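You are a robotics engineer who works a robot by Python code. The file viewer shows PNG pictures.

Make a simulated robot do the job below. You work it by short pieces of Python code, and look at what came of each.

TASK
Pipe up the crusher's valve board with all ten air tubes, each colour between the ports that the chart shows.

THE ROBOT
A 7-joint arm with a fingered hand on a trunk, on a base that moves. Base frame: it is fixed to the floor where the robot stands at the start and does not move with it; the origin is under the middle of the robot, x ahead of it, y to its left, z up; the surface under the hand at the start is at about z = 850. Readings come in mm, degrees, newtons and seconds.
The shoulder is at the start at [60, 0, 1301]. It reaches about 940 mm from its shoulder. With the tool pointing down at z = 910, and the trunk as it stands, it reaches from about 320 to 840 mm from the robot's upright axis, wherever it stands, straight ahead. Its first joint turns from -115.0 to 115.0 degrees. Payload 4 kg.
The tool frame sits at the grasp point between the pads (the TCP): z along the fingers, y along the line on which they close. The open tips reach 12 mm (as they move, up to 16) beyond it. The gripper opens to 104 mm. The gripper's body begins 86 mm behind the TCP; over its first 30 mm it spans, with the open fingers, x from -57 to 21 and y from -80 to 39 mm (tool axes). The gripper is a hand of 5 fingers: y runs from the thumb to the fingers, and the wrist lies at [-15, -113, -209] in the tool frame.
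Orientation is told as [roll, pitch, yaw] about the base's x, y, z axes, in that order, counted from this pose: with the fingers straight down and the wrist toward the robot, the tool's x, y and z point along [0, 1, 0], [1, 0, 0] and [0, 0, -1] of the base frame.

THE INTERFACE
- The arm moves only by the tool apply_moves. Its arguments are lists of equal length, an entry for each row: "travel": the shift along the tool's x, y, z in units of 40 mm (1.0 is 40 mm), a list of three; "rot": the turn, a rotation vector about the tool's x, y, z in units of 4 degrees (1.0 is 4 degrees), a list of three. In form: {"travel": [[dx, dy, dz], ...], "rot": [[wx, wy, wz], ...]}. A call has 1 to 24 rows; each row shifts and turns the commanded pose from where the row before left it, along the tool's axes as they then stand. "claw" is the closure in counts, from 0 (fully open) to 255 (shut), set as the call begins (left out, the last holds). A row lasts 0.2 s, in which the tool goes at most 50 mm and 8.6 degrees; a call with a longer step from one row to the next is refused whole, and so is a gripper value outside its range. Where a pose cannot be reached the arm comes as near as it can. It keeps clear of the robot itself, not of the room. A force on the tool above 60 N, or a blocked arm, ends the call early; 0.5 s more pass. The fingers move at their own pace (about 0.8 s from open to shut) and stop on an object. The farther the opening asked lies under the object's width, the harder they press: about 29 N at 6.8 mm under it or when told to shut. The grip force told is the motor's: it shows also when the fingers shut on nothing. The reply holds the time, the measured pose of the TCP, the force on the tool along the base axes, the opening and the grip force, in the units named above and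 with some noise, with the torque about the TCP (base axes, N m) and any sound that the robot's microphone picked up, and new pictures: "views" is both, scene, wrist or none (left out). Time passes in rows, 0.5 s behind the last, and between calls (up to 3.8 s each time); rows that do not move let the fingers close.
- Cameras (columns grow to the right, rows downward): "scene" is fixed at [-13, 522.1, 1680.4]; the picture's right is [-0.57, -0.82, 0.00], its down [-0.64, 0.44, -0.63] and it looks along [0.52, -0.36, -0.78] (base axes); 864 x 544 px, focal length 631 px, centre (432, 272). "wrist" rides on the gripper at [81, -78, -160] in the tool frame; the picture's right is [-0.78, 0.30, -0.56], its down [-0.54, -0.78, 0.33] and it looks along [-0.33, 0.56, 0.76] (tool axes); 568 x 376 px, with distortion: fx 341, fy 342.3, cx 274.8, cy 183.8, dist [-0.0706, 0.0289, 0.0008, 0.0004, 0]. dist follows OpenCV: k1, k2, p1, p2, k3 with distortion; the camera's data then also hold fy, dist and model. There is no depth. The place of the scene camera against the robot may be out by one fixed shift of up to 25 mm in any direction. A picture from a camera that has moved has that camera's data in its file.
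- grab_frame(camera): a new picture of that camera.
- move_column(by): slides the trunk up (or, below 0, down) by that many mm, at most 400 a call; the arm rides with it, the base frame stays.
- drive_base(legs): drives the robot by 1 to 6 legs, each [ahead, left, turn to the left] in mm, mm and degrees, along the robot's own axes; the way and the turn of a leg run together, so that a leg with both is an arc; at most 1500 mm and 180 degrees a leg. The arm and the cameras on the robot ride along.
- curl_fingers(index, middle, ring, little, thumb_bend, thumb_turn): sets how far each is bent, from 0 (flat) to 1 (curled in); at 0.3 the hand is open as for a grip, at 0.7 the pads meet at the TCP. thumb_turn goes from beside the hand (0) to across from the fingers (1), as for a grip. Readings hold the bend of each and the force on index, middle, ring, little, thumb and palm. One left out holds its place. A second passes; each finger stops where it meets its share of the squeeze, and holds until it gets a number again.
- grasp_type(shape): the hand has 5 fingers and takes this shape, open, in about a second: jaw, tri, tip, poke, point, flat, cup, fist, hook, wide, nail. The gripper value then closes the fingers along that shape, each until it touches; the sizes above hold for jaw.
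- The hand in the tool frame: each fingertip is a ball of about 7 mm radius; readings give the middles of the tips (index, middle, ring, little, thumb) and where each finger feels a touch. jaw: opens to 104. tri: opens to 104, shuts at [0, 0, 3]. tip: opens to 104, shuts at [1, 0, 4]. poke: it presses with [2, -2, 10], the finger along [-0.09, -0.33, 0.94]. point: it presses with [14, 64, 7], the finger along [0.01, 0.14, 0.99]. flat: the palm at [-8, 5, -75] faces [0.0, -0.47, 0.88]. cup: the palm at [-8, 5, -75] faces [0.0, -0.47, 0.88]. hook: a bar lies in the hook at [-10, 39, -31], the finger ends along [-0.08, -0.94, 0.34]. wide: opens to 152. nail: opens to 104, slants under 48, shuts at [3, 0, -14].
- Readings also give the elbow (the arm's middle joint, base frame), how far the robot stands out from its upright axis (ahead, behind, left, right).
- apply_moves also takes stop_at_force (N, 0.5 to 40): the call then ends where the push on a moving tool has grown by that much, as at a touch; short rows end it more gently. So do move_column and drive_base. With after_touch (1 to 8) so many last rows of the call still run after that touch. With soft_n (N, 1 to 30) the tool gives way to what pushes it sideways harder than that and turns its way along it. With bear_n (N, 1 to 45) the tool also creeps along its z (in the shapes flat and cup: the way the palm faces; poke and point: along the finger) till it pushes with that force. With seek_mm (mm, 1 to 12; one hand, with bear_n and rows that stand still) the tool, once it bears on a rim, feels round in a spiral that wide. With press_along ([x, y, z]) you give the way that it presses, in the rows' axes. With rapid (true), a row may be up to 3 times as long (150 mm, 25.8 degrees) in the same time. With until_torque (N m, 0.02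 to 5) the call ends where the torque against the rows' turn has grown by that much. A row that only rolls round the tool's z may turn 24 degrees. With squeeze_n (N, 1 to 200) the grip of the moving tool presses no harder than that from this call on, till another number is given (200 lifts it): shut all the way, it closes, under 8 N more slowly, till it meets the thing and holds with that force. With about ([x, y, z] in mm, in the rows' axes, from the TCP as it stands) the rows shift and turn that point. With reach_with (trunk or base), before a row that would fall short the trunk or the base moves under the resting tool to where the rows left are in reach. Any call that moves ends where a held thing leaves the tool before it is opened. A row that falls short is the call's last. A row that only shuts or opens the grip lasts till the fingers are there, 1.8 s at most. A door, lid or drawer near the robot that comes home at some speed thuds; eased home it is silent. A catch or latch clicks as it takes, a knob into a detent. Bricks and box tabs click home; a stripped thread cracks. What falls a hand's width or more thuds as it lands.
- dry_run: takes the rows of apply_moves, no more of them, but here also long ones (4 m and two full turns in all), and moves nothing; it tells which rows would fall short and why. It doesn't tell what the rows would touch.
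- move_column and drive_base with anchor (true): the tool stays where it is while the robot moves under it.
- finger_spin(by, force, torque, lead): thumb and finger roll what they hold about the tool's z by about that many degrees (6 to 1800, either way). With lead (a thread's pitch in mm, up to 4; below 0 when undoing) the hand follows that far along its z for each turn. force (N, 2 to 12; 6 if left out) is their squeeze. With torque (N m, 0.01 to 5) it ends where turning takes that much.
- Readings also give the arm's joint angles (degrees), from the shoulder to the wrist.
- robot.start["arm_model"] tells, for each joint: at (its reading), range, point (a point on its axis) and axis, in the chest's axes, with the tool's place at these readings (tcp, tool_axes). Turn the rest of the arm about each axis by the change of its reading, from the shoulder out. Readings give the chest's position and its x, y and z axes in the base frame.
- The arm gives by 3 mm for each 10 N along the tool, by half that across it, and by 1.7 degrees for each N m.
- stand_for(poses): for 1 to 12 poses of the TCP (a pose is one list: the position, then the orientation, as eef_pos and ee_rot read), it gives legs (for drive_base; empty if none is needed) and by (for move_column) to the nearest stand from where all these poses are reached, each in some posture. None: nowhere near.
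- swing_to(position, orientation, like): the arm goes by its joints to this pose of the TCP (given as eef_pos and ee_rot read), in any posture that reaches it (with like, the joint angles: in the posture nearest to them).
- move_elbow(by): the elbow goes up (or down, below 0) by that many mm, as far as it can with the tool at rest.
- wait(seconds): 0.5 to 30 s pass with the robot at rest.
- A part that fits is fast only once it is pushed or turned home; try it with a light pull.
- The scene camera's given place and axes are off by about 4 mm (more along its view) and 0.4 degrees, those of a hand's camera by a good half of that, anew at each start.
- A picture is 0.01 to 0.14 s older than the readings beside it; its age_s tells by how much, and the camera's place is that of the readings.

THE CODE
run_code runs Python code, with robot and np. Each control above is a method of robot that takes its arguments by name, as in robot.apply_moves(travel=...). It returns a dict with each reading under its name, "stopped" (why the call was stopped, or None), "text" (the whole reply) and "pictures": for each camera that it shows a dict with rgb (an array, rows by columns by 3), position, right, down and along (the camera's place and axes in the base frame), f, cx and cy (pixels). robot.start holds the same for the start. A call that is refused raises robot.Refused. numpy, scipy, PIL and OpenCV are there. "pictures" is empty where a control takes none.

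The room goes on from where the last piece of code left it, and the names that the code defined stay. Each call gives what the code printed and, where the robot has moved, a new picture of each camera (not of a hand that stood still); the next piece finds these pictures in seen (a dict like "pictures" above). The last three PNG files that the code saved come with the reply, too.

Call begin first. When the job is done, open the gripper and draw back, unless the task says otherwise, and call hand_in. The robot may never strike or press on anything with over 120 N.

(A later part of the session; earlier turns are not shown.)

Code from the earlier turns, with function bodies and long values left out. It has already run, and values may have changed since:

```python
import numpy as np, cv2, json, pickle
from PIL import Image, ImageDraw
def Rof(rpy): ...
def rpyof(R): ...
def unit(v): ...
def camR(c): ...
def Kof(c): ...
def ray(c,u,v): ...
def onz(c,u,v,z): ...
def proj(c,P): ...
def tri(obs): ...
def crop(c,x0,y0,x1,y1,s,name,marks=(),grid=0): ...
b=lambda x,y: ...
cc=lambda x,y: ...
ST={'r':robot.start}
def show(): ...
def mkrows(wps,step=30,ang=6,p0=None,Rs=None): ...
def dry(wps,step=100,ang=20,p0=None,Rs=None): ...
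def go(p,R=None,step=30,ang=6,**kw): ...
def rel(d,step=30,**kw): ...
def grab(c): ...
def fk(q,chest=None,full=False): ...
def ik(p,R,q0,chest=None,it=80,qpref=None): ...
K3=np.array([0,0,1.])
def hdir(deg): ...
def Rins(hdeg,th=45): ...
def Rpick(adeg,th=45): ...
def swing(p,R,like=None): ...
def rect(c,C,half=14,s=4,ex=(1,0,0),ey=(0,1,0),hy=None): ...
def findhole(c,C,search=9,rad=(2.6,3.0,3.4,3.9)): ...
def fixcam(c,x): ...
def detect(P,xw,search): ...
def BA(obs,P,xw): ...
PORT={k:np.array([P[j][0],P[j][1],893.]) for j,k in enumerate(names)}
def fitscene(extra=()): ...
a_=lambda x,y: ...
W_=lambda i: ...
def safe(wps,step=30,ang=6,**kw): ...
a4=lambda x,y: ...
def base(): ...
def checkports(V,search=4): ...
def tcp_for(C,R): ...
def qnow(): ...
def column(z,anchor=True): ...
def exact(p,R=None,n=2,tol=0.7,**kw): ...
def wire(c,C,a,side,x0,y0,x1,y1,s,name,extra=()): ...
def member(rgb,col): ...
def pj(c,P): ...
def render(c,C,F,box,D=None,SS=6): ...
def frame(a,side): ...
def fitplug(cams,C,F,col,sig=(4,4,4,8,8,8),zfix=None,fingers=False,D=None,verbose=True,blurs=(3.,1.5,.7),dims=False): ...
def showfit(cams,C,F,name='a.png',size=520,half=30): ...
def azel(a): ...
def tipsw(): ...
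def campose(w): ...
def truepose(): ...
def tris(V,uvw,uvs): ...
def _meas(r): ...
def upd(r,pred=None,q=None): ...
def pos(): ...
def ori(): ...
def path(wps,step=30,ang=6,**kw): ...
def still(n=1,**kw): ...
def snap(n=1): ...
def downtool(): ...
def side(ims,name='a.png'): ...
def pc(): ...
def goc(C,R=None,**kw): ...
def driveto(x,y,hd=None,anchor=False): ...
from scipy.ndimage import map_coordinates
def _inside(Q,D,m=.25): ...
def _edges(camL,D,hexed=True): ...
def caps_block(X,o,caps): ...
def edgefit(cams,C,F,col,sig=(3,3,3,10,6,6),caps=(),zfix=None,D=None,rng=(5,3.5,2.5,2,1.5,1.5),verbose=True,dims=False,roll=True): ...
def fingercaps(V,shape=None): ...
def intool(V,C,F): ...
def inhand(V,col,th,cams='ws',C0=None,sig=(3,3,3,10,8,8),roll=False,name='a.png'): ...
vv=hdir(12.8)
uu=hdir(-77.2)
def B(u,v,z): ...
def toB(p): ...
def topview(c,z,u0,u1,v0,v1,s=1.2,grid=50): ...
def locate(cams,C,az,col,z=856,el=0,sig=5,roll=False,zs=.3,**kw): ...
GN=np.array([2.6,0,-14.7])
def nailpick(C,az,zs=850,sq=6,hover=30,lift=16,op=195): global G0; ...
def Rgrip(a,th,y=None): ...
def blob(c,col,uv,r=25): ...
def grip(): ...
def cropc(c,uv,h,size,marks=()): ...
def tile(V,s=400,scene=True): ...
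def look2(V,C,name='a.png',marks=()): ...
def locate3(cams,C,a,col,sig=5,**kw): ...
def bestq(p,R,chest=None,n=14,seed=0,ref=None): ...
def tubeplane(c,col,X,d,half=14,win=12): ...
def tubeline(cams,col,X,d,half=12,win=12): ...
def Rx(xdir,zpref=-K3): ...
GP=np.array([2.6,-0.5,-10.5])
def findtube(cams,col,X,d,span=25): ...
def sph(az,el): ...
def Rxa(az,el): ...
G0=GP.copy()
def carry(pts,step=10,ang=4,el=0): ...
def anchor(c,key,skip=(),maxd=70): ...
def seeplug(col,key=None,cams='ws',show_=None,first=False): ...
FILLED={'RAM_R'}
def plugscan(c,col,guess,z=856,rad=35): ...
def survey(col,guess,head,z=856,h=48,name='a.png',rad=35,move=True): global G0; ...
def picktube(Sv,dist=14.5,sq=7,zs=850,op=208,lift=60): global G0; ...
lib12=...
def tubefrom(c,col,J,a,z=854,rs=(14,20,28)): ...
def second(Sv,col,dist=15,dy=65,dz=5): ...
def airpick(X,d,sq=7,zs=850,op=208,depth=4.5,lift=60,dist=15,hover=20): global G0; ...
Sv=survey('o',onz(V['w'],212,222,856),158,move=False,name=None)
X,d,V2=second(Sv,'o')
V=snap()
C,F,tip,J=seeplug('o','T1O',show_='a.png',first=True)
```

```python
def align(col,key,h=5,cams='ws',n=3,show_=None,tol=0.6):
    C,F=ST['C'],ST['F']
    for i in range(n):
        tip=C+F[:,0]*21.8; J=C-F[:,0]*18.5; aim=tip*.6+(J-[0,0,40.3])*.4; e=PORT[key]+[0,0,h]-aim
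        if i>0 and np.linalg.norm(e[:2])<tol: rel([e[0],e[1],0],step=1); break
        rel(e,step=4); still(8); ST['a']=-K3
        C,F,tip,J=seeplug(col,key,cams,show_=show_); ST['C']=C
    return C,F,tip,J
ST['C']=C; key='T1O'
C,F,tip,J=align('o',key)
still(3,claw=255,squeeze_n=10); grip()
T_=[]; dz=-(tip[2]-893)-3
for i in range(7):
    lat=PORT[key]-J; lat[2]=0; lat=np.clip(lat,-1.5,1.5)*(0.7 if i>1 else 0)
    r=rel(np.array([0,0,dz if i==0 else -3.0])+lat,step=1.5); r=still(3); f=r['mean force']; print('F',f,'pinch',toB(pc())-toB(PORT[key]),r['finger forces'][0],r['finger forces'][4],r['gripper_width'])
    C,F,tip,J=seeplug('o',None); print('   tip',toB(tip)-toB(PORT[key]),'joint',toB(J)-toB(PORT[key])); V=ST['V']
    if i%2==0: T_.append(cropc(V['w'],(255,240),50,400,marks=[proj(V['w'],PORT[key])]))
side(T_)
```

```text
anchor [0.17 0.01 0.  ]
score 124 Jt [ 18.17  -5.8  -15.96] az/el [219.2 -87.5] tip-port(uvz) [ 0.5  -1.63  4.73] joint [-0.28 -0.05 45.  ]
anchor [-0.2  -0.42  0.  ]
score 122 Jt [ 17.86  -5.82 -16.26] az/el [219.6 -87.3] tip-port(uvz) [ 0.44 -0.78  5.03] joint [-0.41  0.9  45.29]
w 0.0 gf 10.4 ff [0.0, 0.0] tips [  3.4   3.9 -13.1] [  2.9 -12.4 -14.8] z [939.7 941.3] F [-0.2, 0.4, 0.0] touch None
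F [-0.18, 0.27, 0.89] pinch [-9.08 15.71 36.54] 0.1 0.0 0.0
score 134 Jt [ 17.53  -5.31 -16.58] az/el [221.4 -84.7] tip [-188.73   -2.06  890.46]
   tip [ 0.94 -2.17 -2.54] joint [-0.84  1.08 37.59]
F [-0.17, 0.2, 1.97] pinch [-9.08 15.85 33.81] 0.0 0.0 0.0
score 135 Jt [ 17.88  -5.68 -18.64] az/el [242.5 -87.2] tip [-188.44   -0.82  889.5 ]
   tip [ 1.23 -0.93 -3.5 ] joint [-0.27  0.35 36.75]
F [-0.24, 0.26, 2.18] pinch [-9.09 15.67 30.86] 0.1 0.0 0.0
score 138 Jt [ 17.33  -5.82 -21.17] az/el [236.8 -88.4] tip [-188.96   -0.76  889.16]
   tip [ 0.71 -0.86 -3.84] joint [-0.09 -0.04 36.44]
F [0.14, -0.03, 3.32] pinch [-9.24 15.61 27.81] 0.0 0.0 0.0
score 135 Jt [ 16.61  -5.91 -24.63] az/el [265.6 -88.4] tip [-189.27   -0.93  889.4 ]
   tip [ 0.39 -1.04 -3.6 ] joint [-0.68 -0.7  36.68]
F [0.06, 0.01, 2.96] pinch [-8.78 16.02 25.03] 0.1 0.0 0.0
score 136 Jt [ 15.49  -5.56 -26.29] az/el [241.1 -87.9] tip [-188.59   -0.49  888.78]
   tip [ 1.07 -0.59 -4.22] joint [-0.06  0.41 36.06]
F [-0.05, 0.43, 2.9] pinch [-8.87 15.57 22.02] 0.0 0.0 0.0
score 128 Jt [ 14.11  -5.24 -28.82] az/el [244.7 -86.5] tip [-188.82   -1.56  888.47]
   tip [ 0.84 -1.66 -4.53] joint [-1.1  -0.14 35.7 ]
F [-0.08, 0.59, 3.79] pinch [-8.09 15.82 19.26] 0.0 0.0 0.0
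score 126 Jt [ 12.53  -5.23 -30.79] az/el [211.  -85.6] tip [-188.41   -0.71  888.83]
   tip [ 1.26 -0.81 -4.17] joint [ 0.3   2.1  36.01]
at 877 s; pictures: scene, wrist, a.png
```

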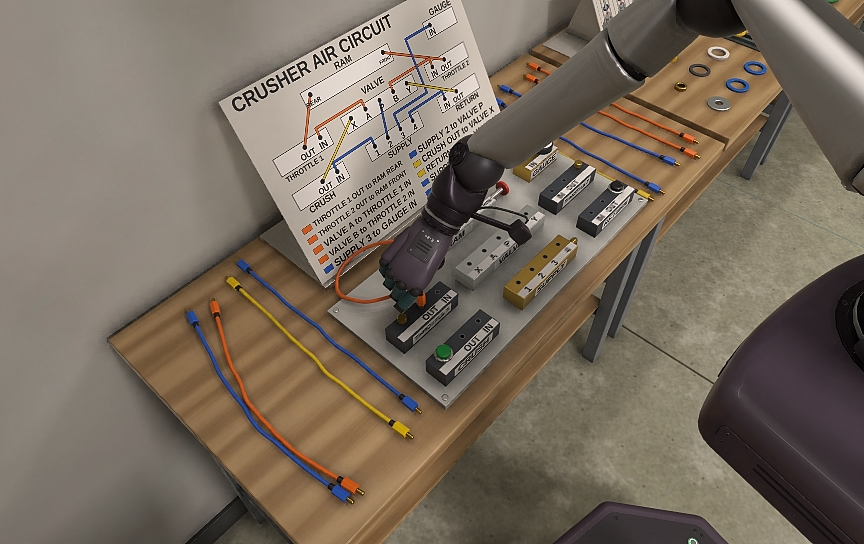

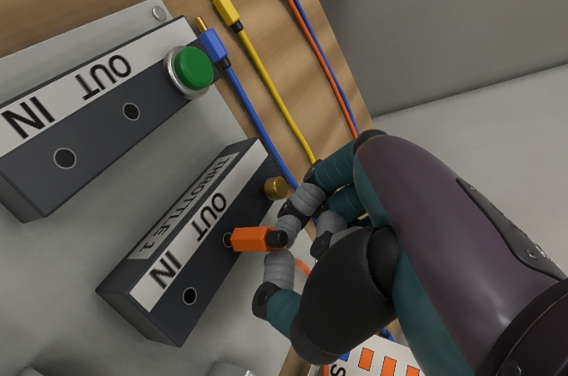

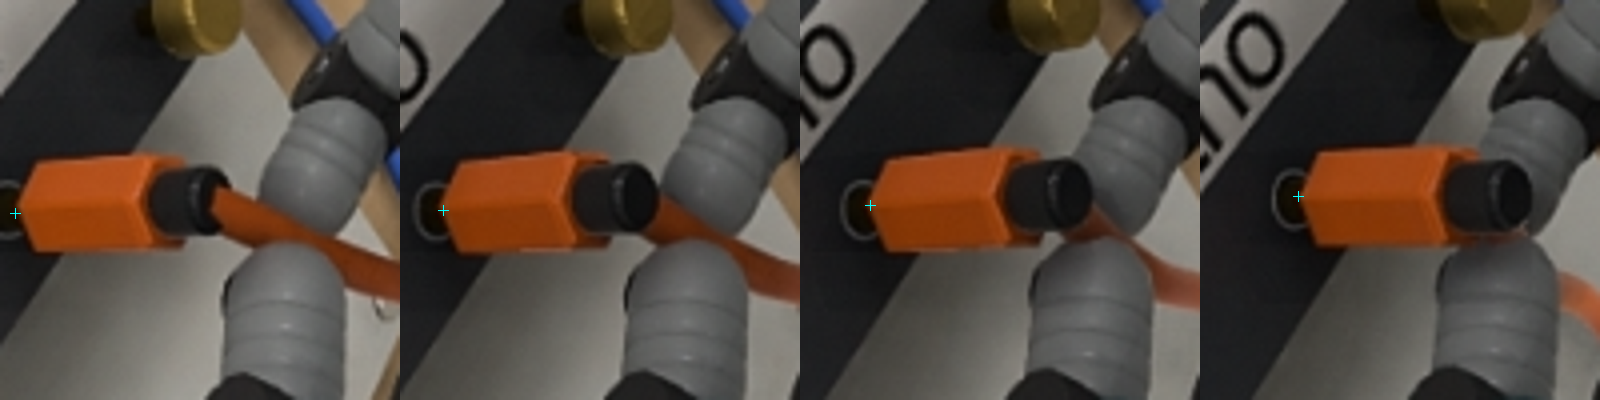

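```python
still(3,claw=255,squeeze_n=14); grip()
T_=[]
for i in range(3):
    r=rel(np.array([0,0,-2.2])+hdir(205)*(1.3 if i<2 else 0),step=1.2); r=still(3); f=r['mean force']; print('F',f,'pinch',toB(pc())-toB(PORT[key]),r['finger forces'][0],r['finger forces'][4],r['gripper_width'],r.get('touch'))
    C,F,tip,J=seeplug('o',None); print('   tip',toB(tip)-toB(PORT[key]),'joint',toB(J)-toB(PORT[key])); V=ST['V']
    T_.append(cropc(V['w'],(265,235),55,440,marks=[proj(V['w'],PORT[key])]))
side(T_)
```

```text
w 0.0 gf 14.8 ff [0.0, 0.1] tips [  3.3   3.1 -13.5] [  3.8 -10.8 -17. ] z [914.9 918. ] F [1.0, -0.1, 3.8] touch None
F [0.53, -0.51, 4.1] pinch [-7.53 14.94 17.47] 0.0 0.0 0.0 None
score 122 Jt [ 11.9   -5.5  -31.02] az/el [189.5 -84.5] tip [-188.     -1.24  888.03]
   tip [ 1.67 -1.34 -4.97] joint [ 1.89  2.55 35.15]
F [0.35, -0.17, 6.25] pinch [-7.27 13.91 15.5 ] 0.0 0.0 0.0 None
score 120 Jt [ 10.02  -4.73 -31.27] az/el [215.  -83.1] tip [-188.15   -1.9   886.55]
   tip [ 1.52 -2.   -6.45] joint [-0.3   2.46 33.56]
F [0.23, 0.11, 6.75] pinch [-7.29 13.72 13.62] 0.0 0.2 0.0 [None, None, None, None, [7.9, -7.2, -19.2]]
score 126 Jt [  8.66  -4.07 -31.71] az/el [219.6 -81.8] tip [-188.17   -2.87  885.89]
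   tip [ 1.49 -2.97 -7.11] joint [-1.11  2.17 32.77]
at 884 s; pictures: scene, wrist, a.png
```

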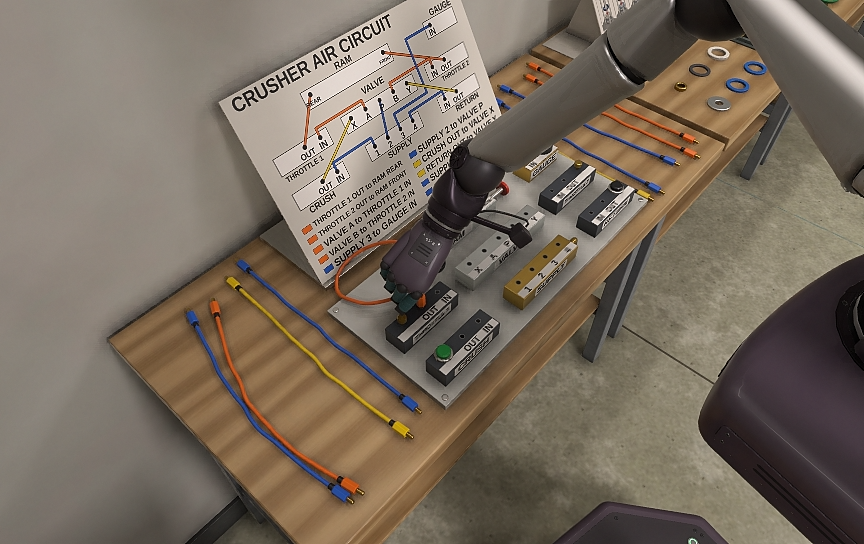

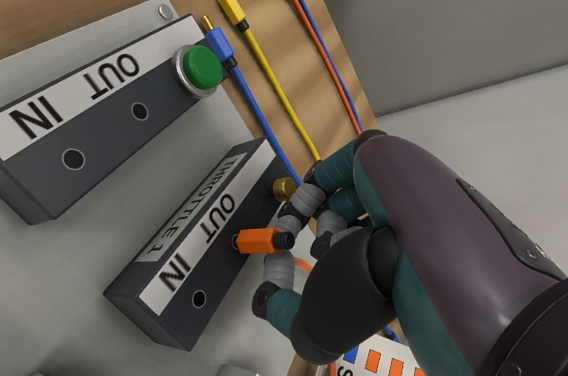

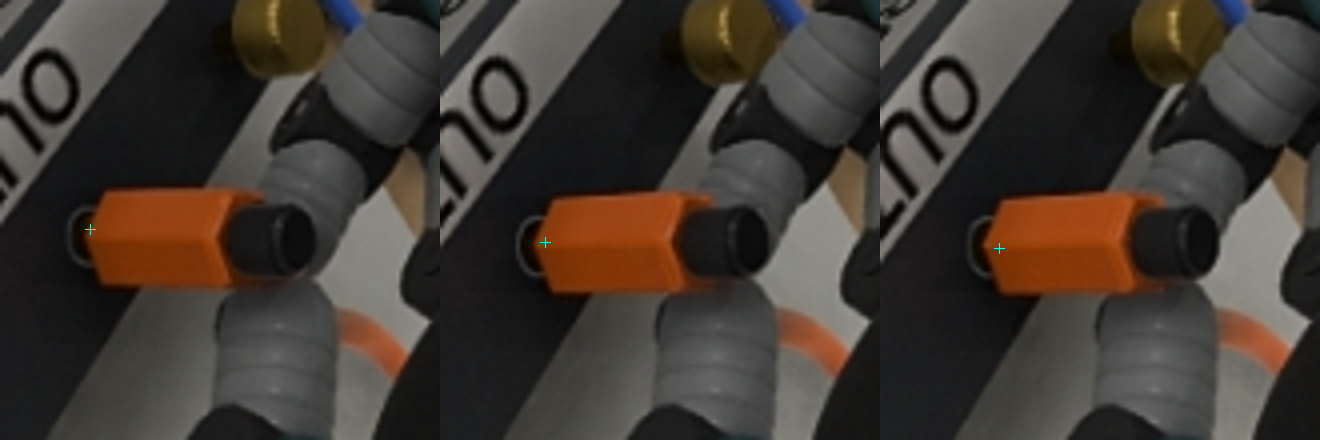

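```python
r=rel(np.array([0,0,-2.5])+hdir(205)*1.0,step=1.2); r=still(3); print(r['mean force'],r['finger forces'],r.get('touch'))
C,F,tip,J=seeplug('o',None); print('   tip',toB(tip)-toB(PORT[key]),'joint',toB(J)-toB(PORT[key]))
r=rel(np.array([0,0,2.5])-hdir(205)*1.0,step=1.5); print(r['contact_force'])
r=still(5,claw=222,squeeze_n=200); grip(); V=snap(); T_=[cropc(V['w'],(265,235),55,440)]
rel(-hdir(205)*4+[0,0,4],step=3); rel([0,0,28],step=6); V=snap(); T_.append(cropc(V['w'],(235,235),70,440)); side(T_)
```

```text
[0.33, 0.33, 7.57] [0.0, 0.1, 0.1, 0.0, 0.2, 0.1] [None, None, None, None, [7.5, -7.2, -19.0]]
score 117 Jt [  7.42  -3.46 -34.22] az/el [231.9 -82.2] tip [-188.52   -2.17  886.45]
   tip [ 1.14 -2.27 -6.55] joint [-2.3   1.97 33.38]
[-1.0, 0.0, 4.8]
w 14.5 gf 0.0 ff [5.7, 0.1] tips [  2.9  15.1 -12.8] [  3.4 -15.  -15.1] z [909.  910.8] F [1.4, -0.5, 4.0] touch [[3.3, 31.9, -12.8]]
at 893 s; pictures: scene, wrist, a.png
```

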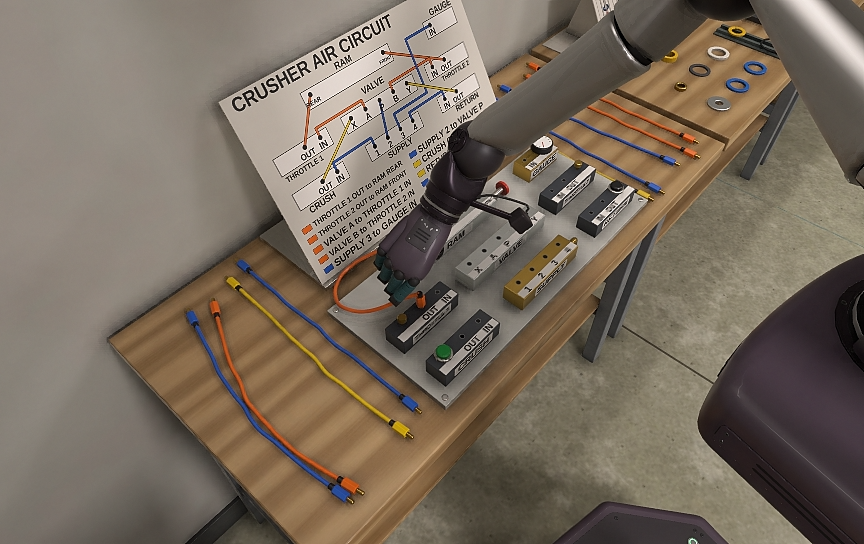

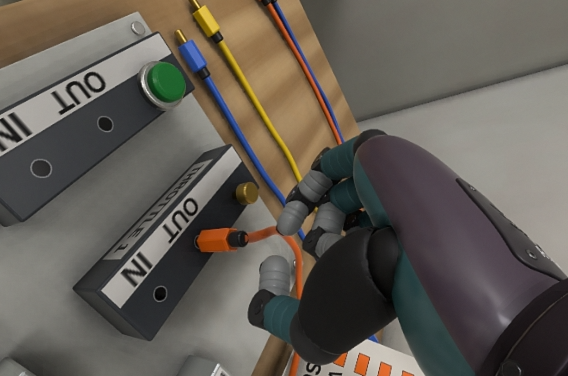

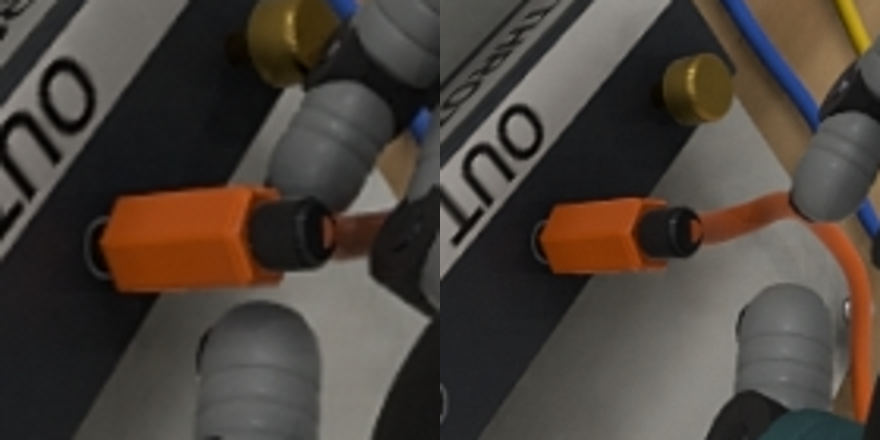

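```python
lib13 = r'''
def standing(col,key,V,dz=15.5,name=None,cams='ws'):
    w,o=anchor(V['w'],key,skip=(key,),maxd=100); cs=[w]+([V['s']] if 's' in cams else [])
    C,F=fitplug(cs[:1],PORT[key]+[0,0,dz],frame(-K3,uu),col,sig=(.5,.5,.5,3,3,1),verbose=False,blurs=(2.,1.)) if False else (PORT[key]+[0,0,dz],frame(-K3,uu))
    C,F=edgefit(cs,C,F,col,sig=(3,.7,.7,20,5,5),verbose=False)
    J=C-F[:,0]*18.5; print('standing score %.0f'%ST['score'],'centre',toB(C)-toB(PORT[key]),'top',toB(J)-toB(PORT[key]),'az/el',azel(F[:,0]))
    if name: showfit([w,V['s']],C,F,name,size=400)
    return C,F,J
def press(key,top,head,fmax=19,el=0):
    global G0
    still(5,claw=255,squeeze_n=8); t=np.array(ST['r']['fingertips']); G0=(t[0]+t[4])/2
    R=Rxa(head,el); goc(top+[0,0,22],R,step=10); goc(top+[0,0,11],R,step=4)
    tgt=PORT[key]+[0,0,27.]; tgt[:2]=.7*tgt[:2]+.3*top[:2]; heard=False
    r=go(tcp_for(tgt,R),R,step=1.0,stop_at_force=fmax); heard|='snap' in r['text']; print('F',r['contact_force'],'z',pc()[2]-893)
    r=still(3); heard|='snap' in r['text']
    if not heard:
        r=still(6,bear_n=fmax+3,press_along=downtool()); heard|='snap' in r['text']; print('F',r['contact_force'],'z',pc()[2]-893)
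    print('SNAP' if heard else 'no snap heard')
    rel([0,0,10],step=3); rel([0,0,22],step=10)
    if heard: FILLED.add(key)
    return heard
'''
open('lib13.py','w').write(lib13); exec(lib13)
C,F,J=standing('o',key,V,name='b.png')
press(key,J,193)
still(3,claw=205,squeeze_n=200); G0=GN.copy(); goc(PORT[key]+vv*22+[0,0,60],Rxa(193,-20)); V=snap(); C,F,J=standing('o',key,V,dz=10.5,name='a.png')
```

```text
standing score 135 centre [-0.32  0.07 15.92] top [-1.45  1.   34.36] az/el [243.2 -85.5]
NOTE: heard: snap
F [-1.7, -1.4, 17.3] z 34.80144432296231
SNAP
standing score 144 centre [-0.2   0.44 10.29] top [-0.69  1.16 28.77] az/el [227.4 -87.3]
at 907 s; pictures: scene, wrist, b.png, a.png
```

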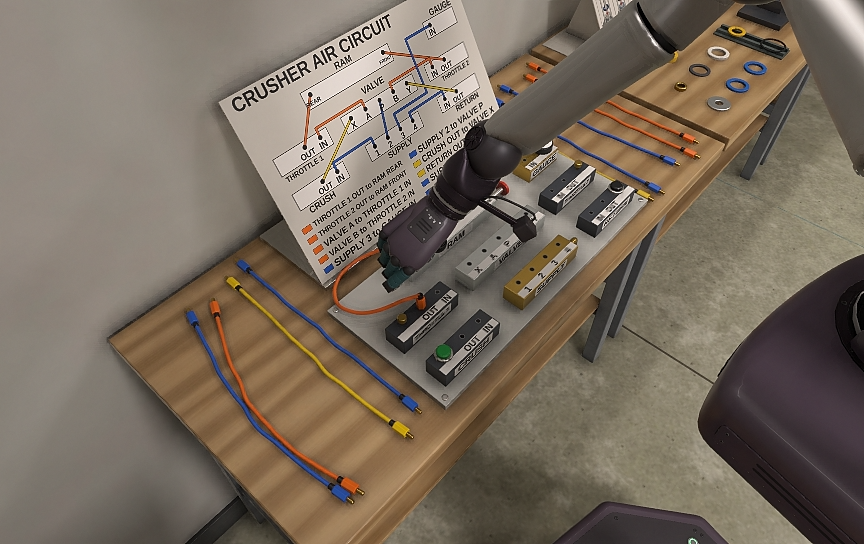

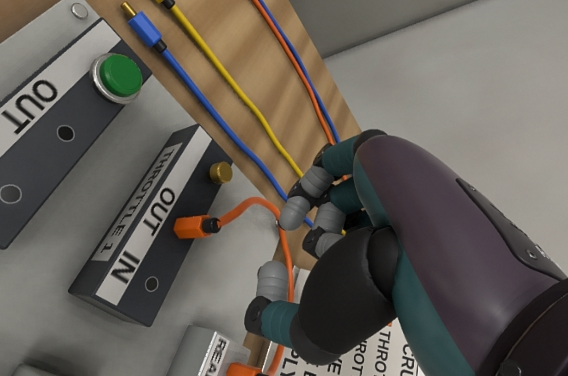

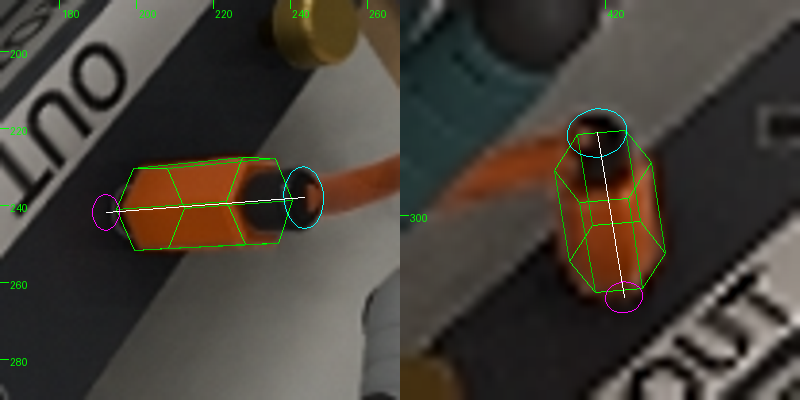

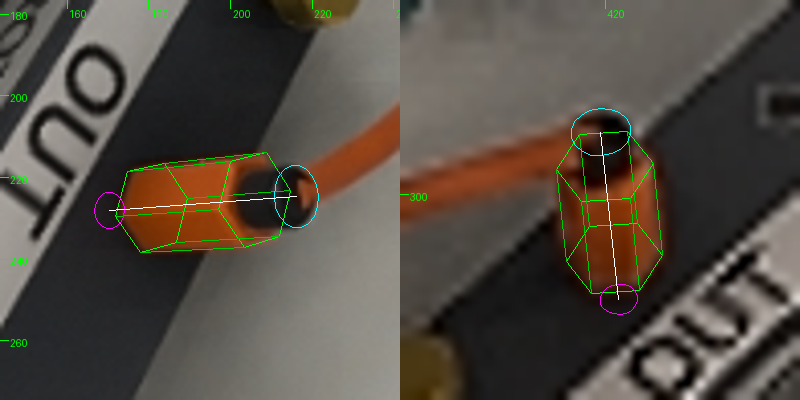

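```python
goc(B(-100,-20,1030),Rxa(193,0)); driveto(0,-190); show()
R=Rxa(193,0); goc(B(300,-40,1000),R); goc(B(490,-60,940),R); V=snap(); show()
side([topview(V['w'],855,380,600,-170,-20,4,20)])
```

```text
base [  -0.2 -193.     0.8] chest [2.7, -191.6, 1330.9]
t 911.6 p [542.1, -91.8, 1014.7] rpy [0.2, 0.2, 102.9] F [-0.4, -0.6, -0.7] T [-0.02, 0.04, 0.03] w 20.3 gf 0.0 ff [0.0, 0.0, 0.1, 0.0, 0.0, 0.0] q [20.8, 65.7, 30.3, 80.9, 10.1, 48.9, -114.2]
t 917.0 p [562.9, -478.0, 924.4] rpy [0.0, -0.2, 103.0] F [0.2, 0.0, 0.5] T [0.01, -0.02, 0.0] w 20.3 gf 0.1 ff [0.0, 0.1, 0.1, 0.0, 0.0, 0.0] q [38.2, 102.6, 23.3, 8.3, 0.4, 97.9, -140.0]
at 917 s; pictures: scene, wrist, a.png
```

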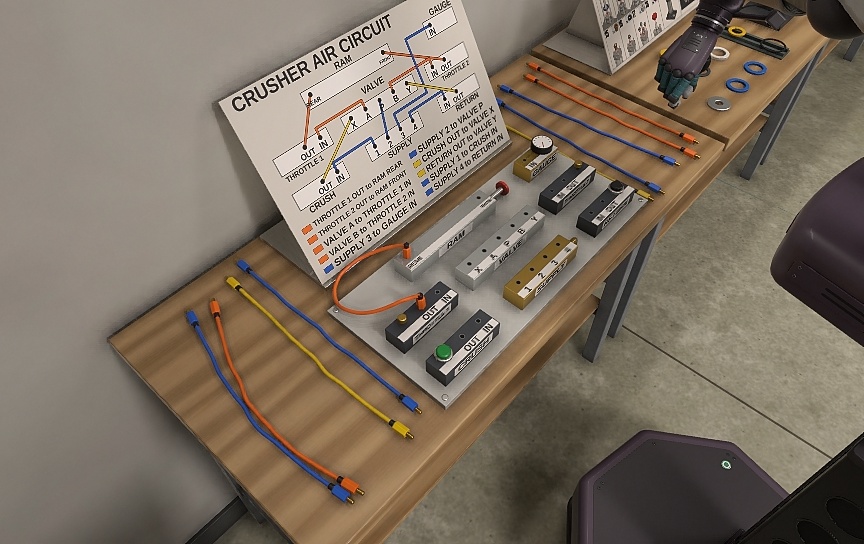

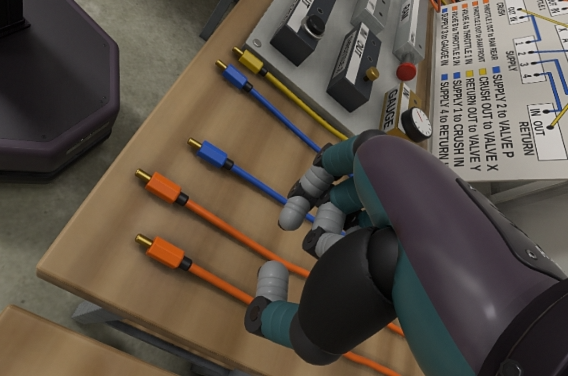

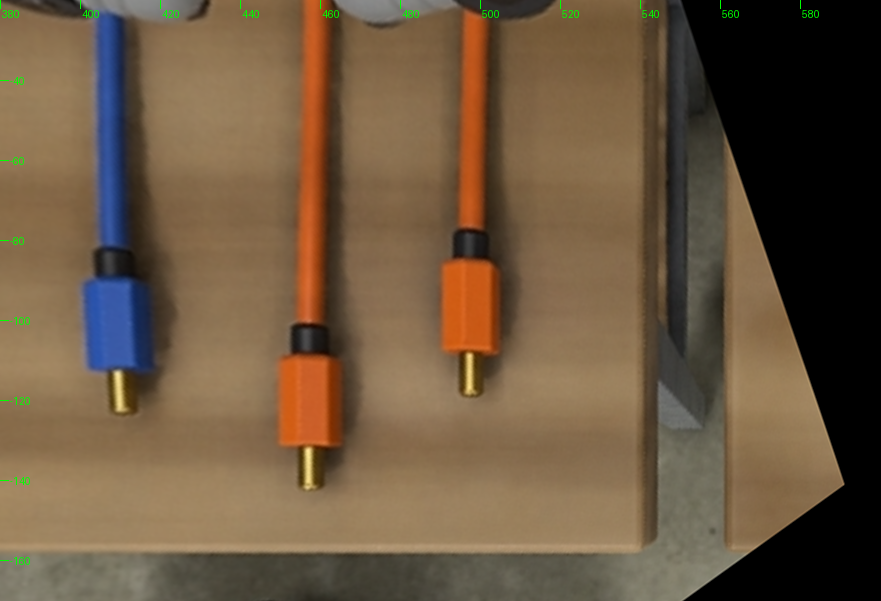

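```python
import inspect
rel([0,0,30]); driveto(20,-330,anchor=True); show()
V=snap(); Image.fromarray(V['s']['rgb']).save('a.png'); Image.fromarray(V['w']['rgb']).save('b.png')
```

```text
base [  17.9 -331.8    0.2] chest [21.5, -332.0, 1328.0]
t 921.4 p [561.6, -479.4, 954.7] rpy [-0.1, -0.2, 102.8] F [-0.2, 0.8, -0.1] T [0.01, 0.03, -0.01] w 20.3 gf 0.0 ff [0.0, 0.0, 0.1, 0.1, 0.1, 0.0] q [39.2, 77.8, 24.3, 61.2, 3.9, 67.9, -133.0]
at 922 s; pictures: scene, wrist, a.png, b.png
```

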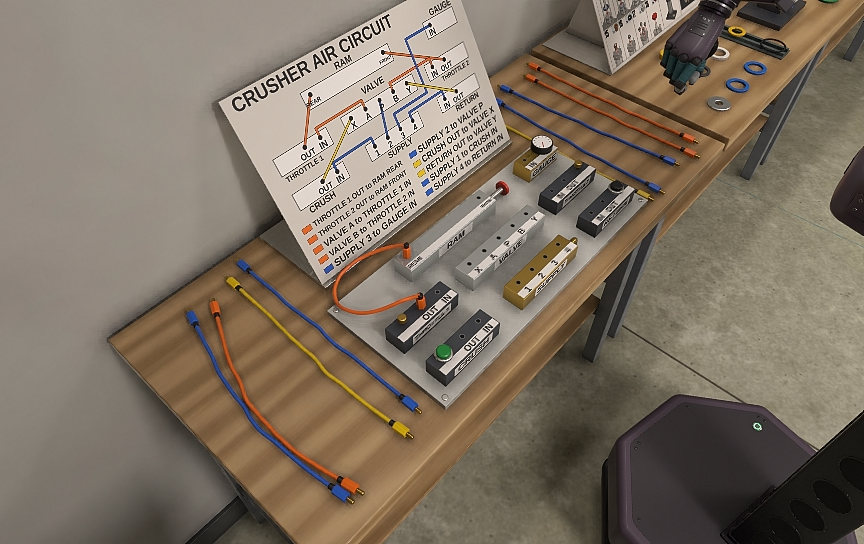

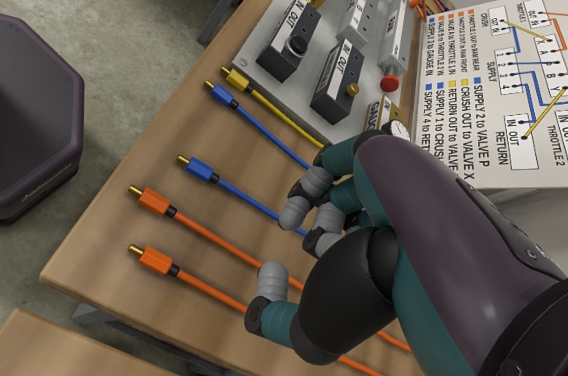

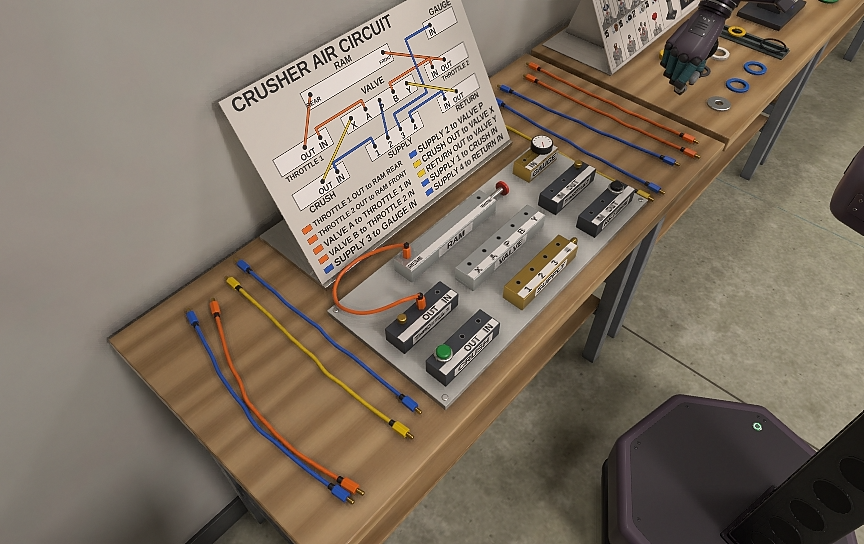

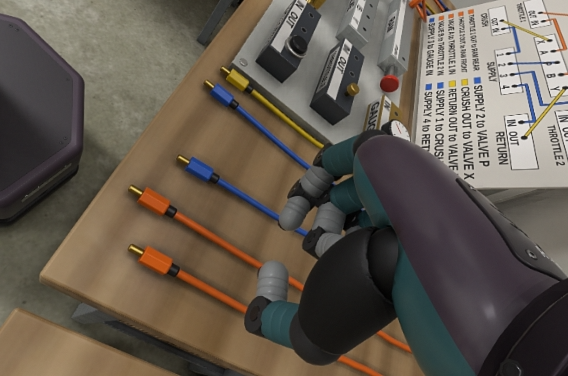

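```python
Sv=survey('o',B(497.5,-96,856),193); show()
```

```text
score 92 plug [497.72 -96.87 856.02] az [192.4  -0.5] joint [497.85 -78.37 856.17] tube heading 191 fold 2
t 923.5 p [561.0, -496.0, 888.9] rpy [-0.1, -0.2, 102.8] F [0.9, -0.1, 0.2] T [-0.01, -0.04, 0.03] w 20.3 gf 0.1 ff [0.1, 0.0, 0.0, 0.0, 0.0, 0.0] q [38.8, 87.8, 23.3, 51.8, 2.6, 68.2, -136.0]
at 924 s; pictures: scene, wrist, a.png
```

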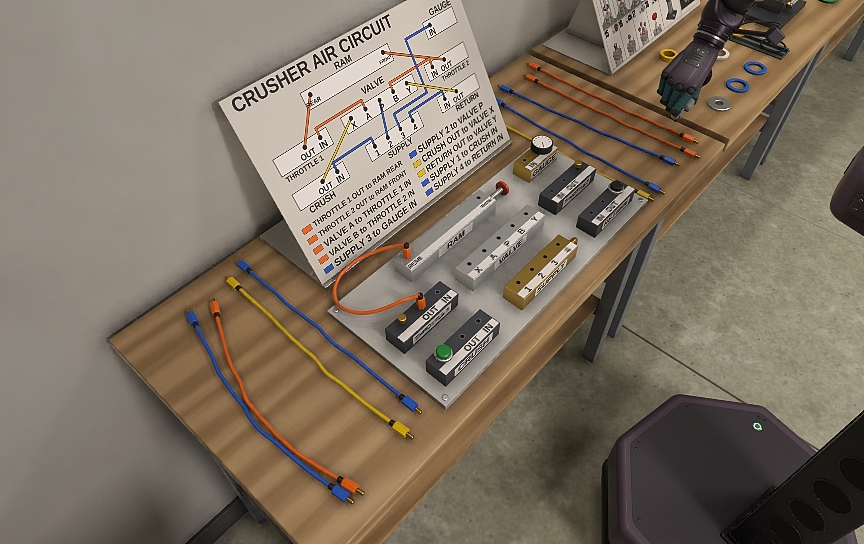

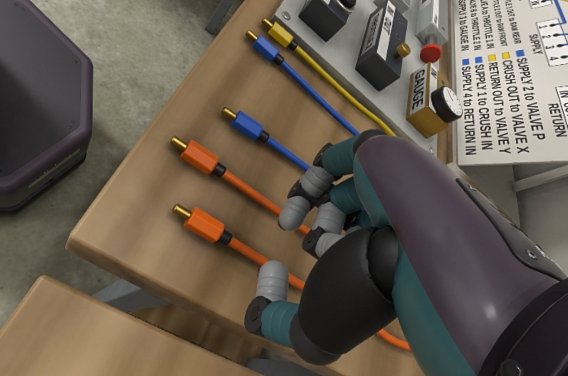

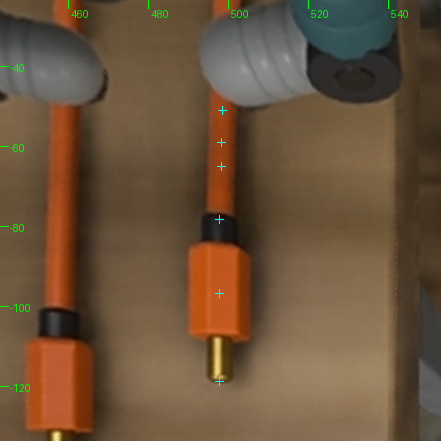

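```python
picktube(Sv,dist=13.5,sq=7,lift=60); still(5); V=snap(); grip()
```

```text
STOPPED: stopped in row 7: the force on the tool changed by as much as was asked; the commanded pose now lies on the ro
w 19.2 gf 0.0 ff [3.0, 0.1] tips [  2.5  16.5 -13.8] [  3.  -18.1 -14.7] z [857.5 858.4] F [0.8, -1.0, 2.7] touch [[6.2, 13.5, -6.7]]
w 0.5 gf 6.5 ff [2.1, 0.1] tips [  3.9   6.  -14.1] [  3.4 -10.6 -15. ] z [858.2 859.1] F [-0.1, 0.2, 1.5] touch [[7.2, 10.3, -7.3]]
w 0.2 gf 6.7 ff [0.1, 0.1] tips [  3.4   5.9 -12.5] [  3.  -10.3 -13.3] z [864.9 865.8] F [-0.3, 0.5, -0.6] touch None
w 0.2 gf 7.0 ff [0.1, 0.0] tips [  3.4   5.9 -12.5] [  3.  -10.3 -13.3] z [924.7 925.5] F [-0.3, -1.0, 0.5] touch None
at 936 s; pictures: scene, wrist
```

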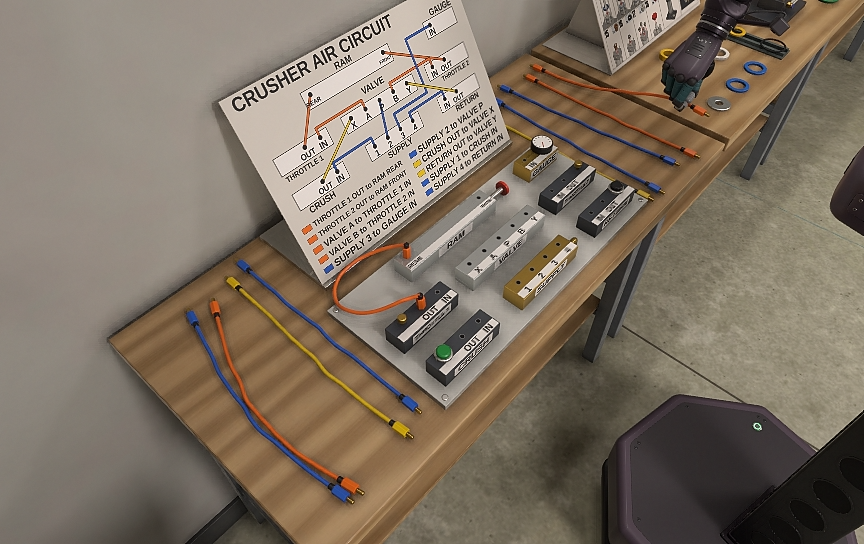

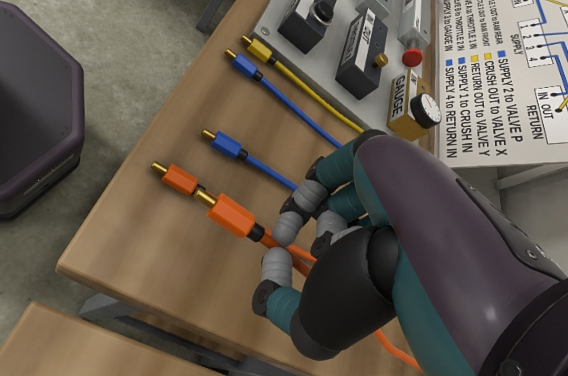

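```python
def inl(V,col='o',name=None):
    J=V['p']+V['R']@ST['Jt']; a=ST.get('a2',V['R'][:,0])
    C,F=fitplug([V['w'],V['s']],J+a*18.5,frame(a,V['R'][:,1]),col,sig=(4,4,4,10,10,1),verbose=False)
    C,F=edgefit([V['w'],V['s']],C,F,col,sig=(1.5,1.5,1.5,15,5,5),verbose=False)
    J=C-F[:,0]*18.5; print('t',ST['r']['clock'],'score %.0f'%ST['score'],'Jt',V['R'].T@(J-V['p']),'az/el',azel(F[:,0])); ST['a2']=F[:,0]
    if name: showfit([V['w'],V['s']],C,F,name,size=420,half=40)
    return C,F
ST.pop('a2',None); inl(V,name='a.png')
upd(robot.wait(seconds=15)); V=snap(); inl(V,name='b.png')
```

```text
t 935.8 score 119 Jt [ 16.45  -0.9  -12.64] az/el [187.1  -2.4]
t 951.1 score 120 Jt [ 16.46  -0.9  -12.64] az/el [187.2  -2.2]
at 951 s; pictures: scene, wrist, a.png, b.png
```

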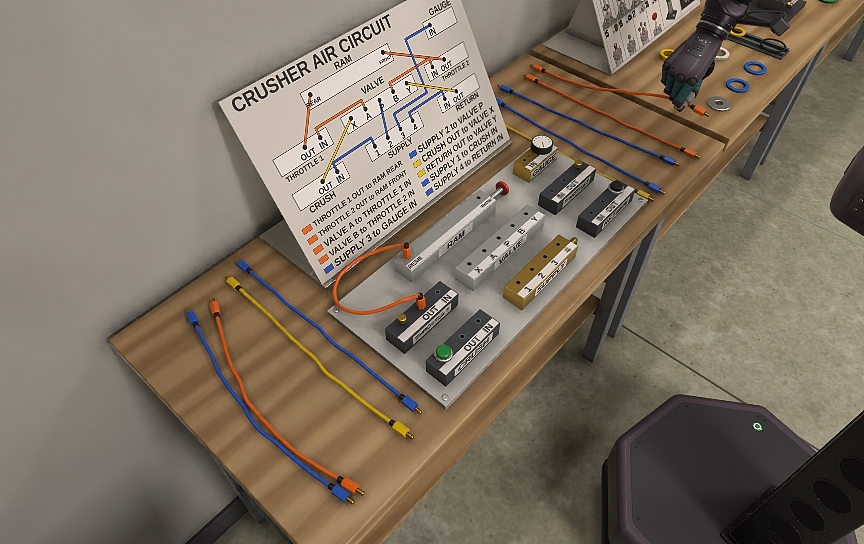

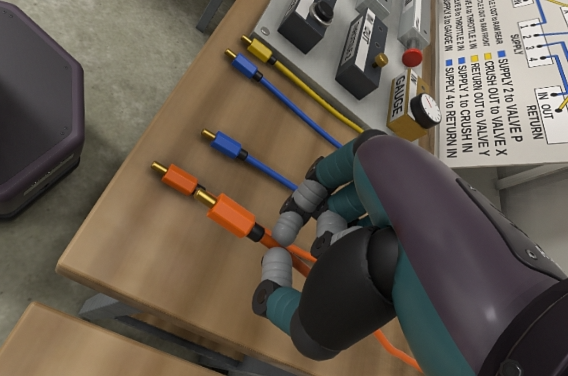

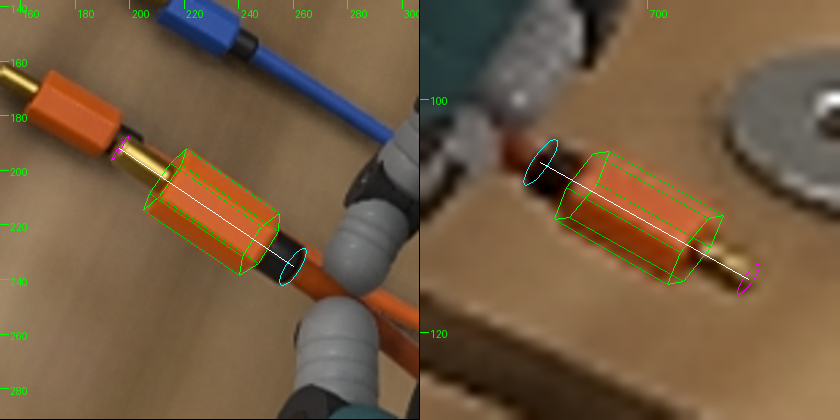

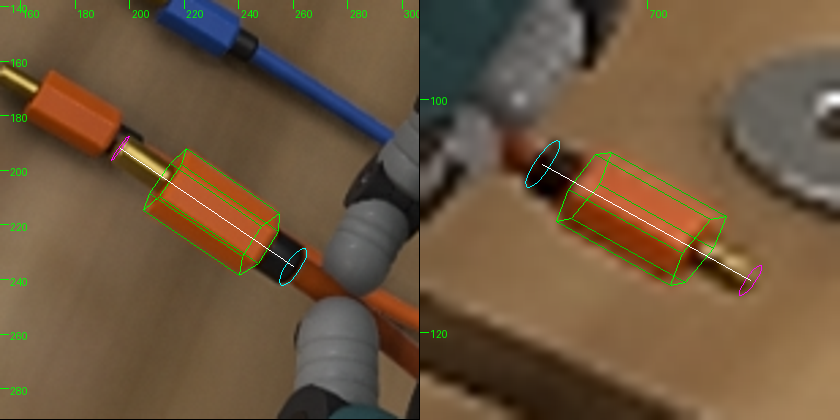

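```python
print(toB(pc()))
carry([(497,-50,915,191,-40)]); still(2); V=snap(); ST['a2']=V['R'][:,0]; C,F=inl(V); tip=C+F[:,0]*21.8; print('tip',toB(tip)); show()
r=rel([0,0,-(tip[2]-857)],step=8); 
r=rel([0,0,-18],step=2,stop_at_force=4); grip(); V=snap(); ST['a2']=unit(hdir(190)-K3*.3); inl(V,name='a.png')
```

```text
[498.68 -66.28 922.5 ]
t 955.1 score 110 Jt [ 16.41  -0.73 -13.93] az/el [184.6 -38.1]
tip [492.64 -93.75 883.33]
t 955.1 p [580.6, -481.6, 908.7] rpy [-40.1, -0.3, 100.9] F [-0.4, 0.2, -0.2] T [0.0, 0.02, 0.03] w 0.2 gf 7.0 ff [0.0, 0.1, 0.1, 0.0, 0.0, 0.0] q [66.2, 90.7, 46.7, 77.2, -0.4, 40.4, -168.5]
w 0.2 gf 6.6 ff [0.0, 0.1] tips [  3.4   5.9 -12.5] [  2.4  -9.8 -15.1] z [871.8 874.3] F [-0.5, -0.5, -0.1] touch None
t 961.5 score 118 Jt [ 15.67  -0.71 -16.46] az/el [183.  -23.9]
at 962 s; pictures: scene, wrist, a.png
```

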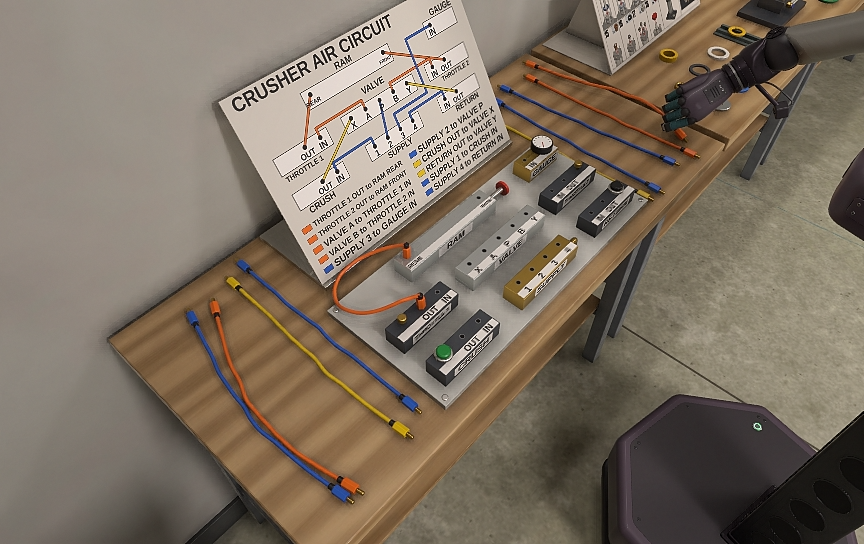

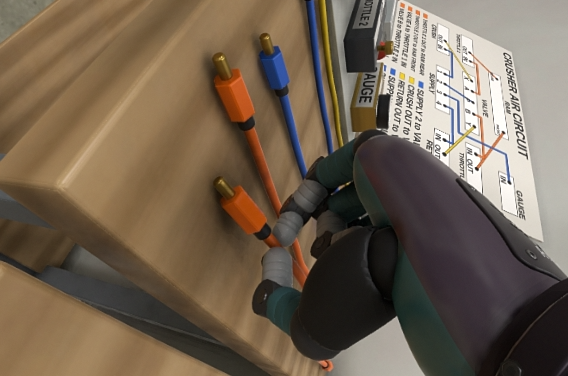

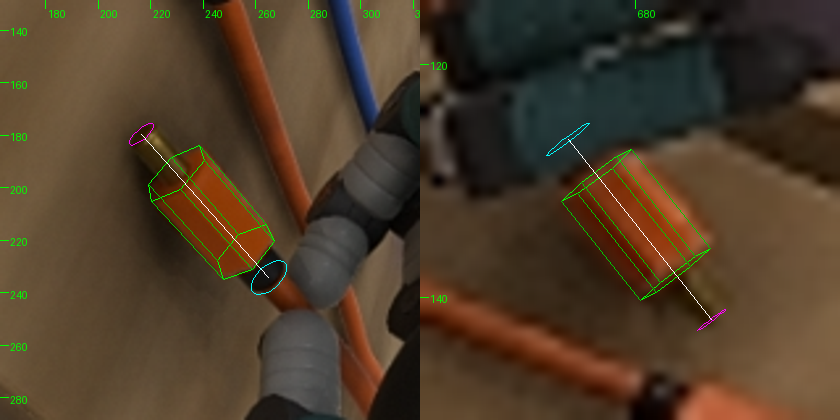

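```python
rel([0,0,35],step=5); still(3); grip(); V=snap(); C,F=inl(V,name='a.png')
```

```text
w 0.2 gf 6.9 ff [0.1, 0.0] tips [  3.4   5.9 -12.5] [  2.4  -9.8 -15.1] z [906.9 909.4] F [0.3, -0.3, 0.0] touch None
t 964.8 score 57 Jt [13.53 -0.21 -2.15] az/el [183.2 -26.6]
at 965 s; pictures: scene, wrist, a.png
```

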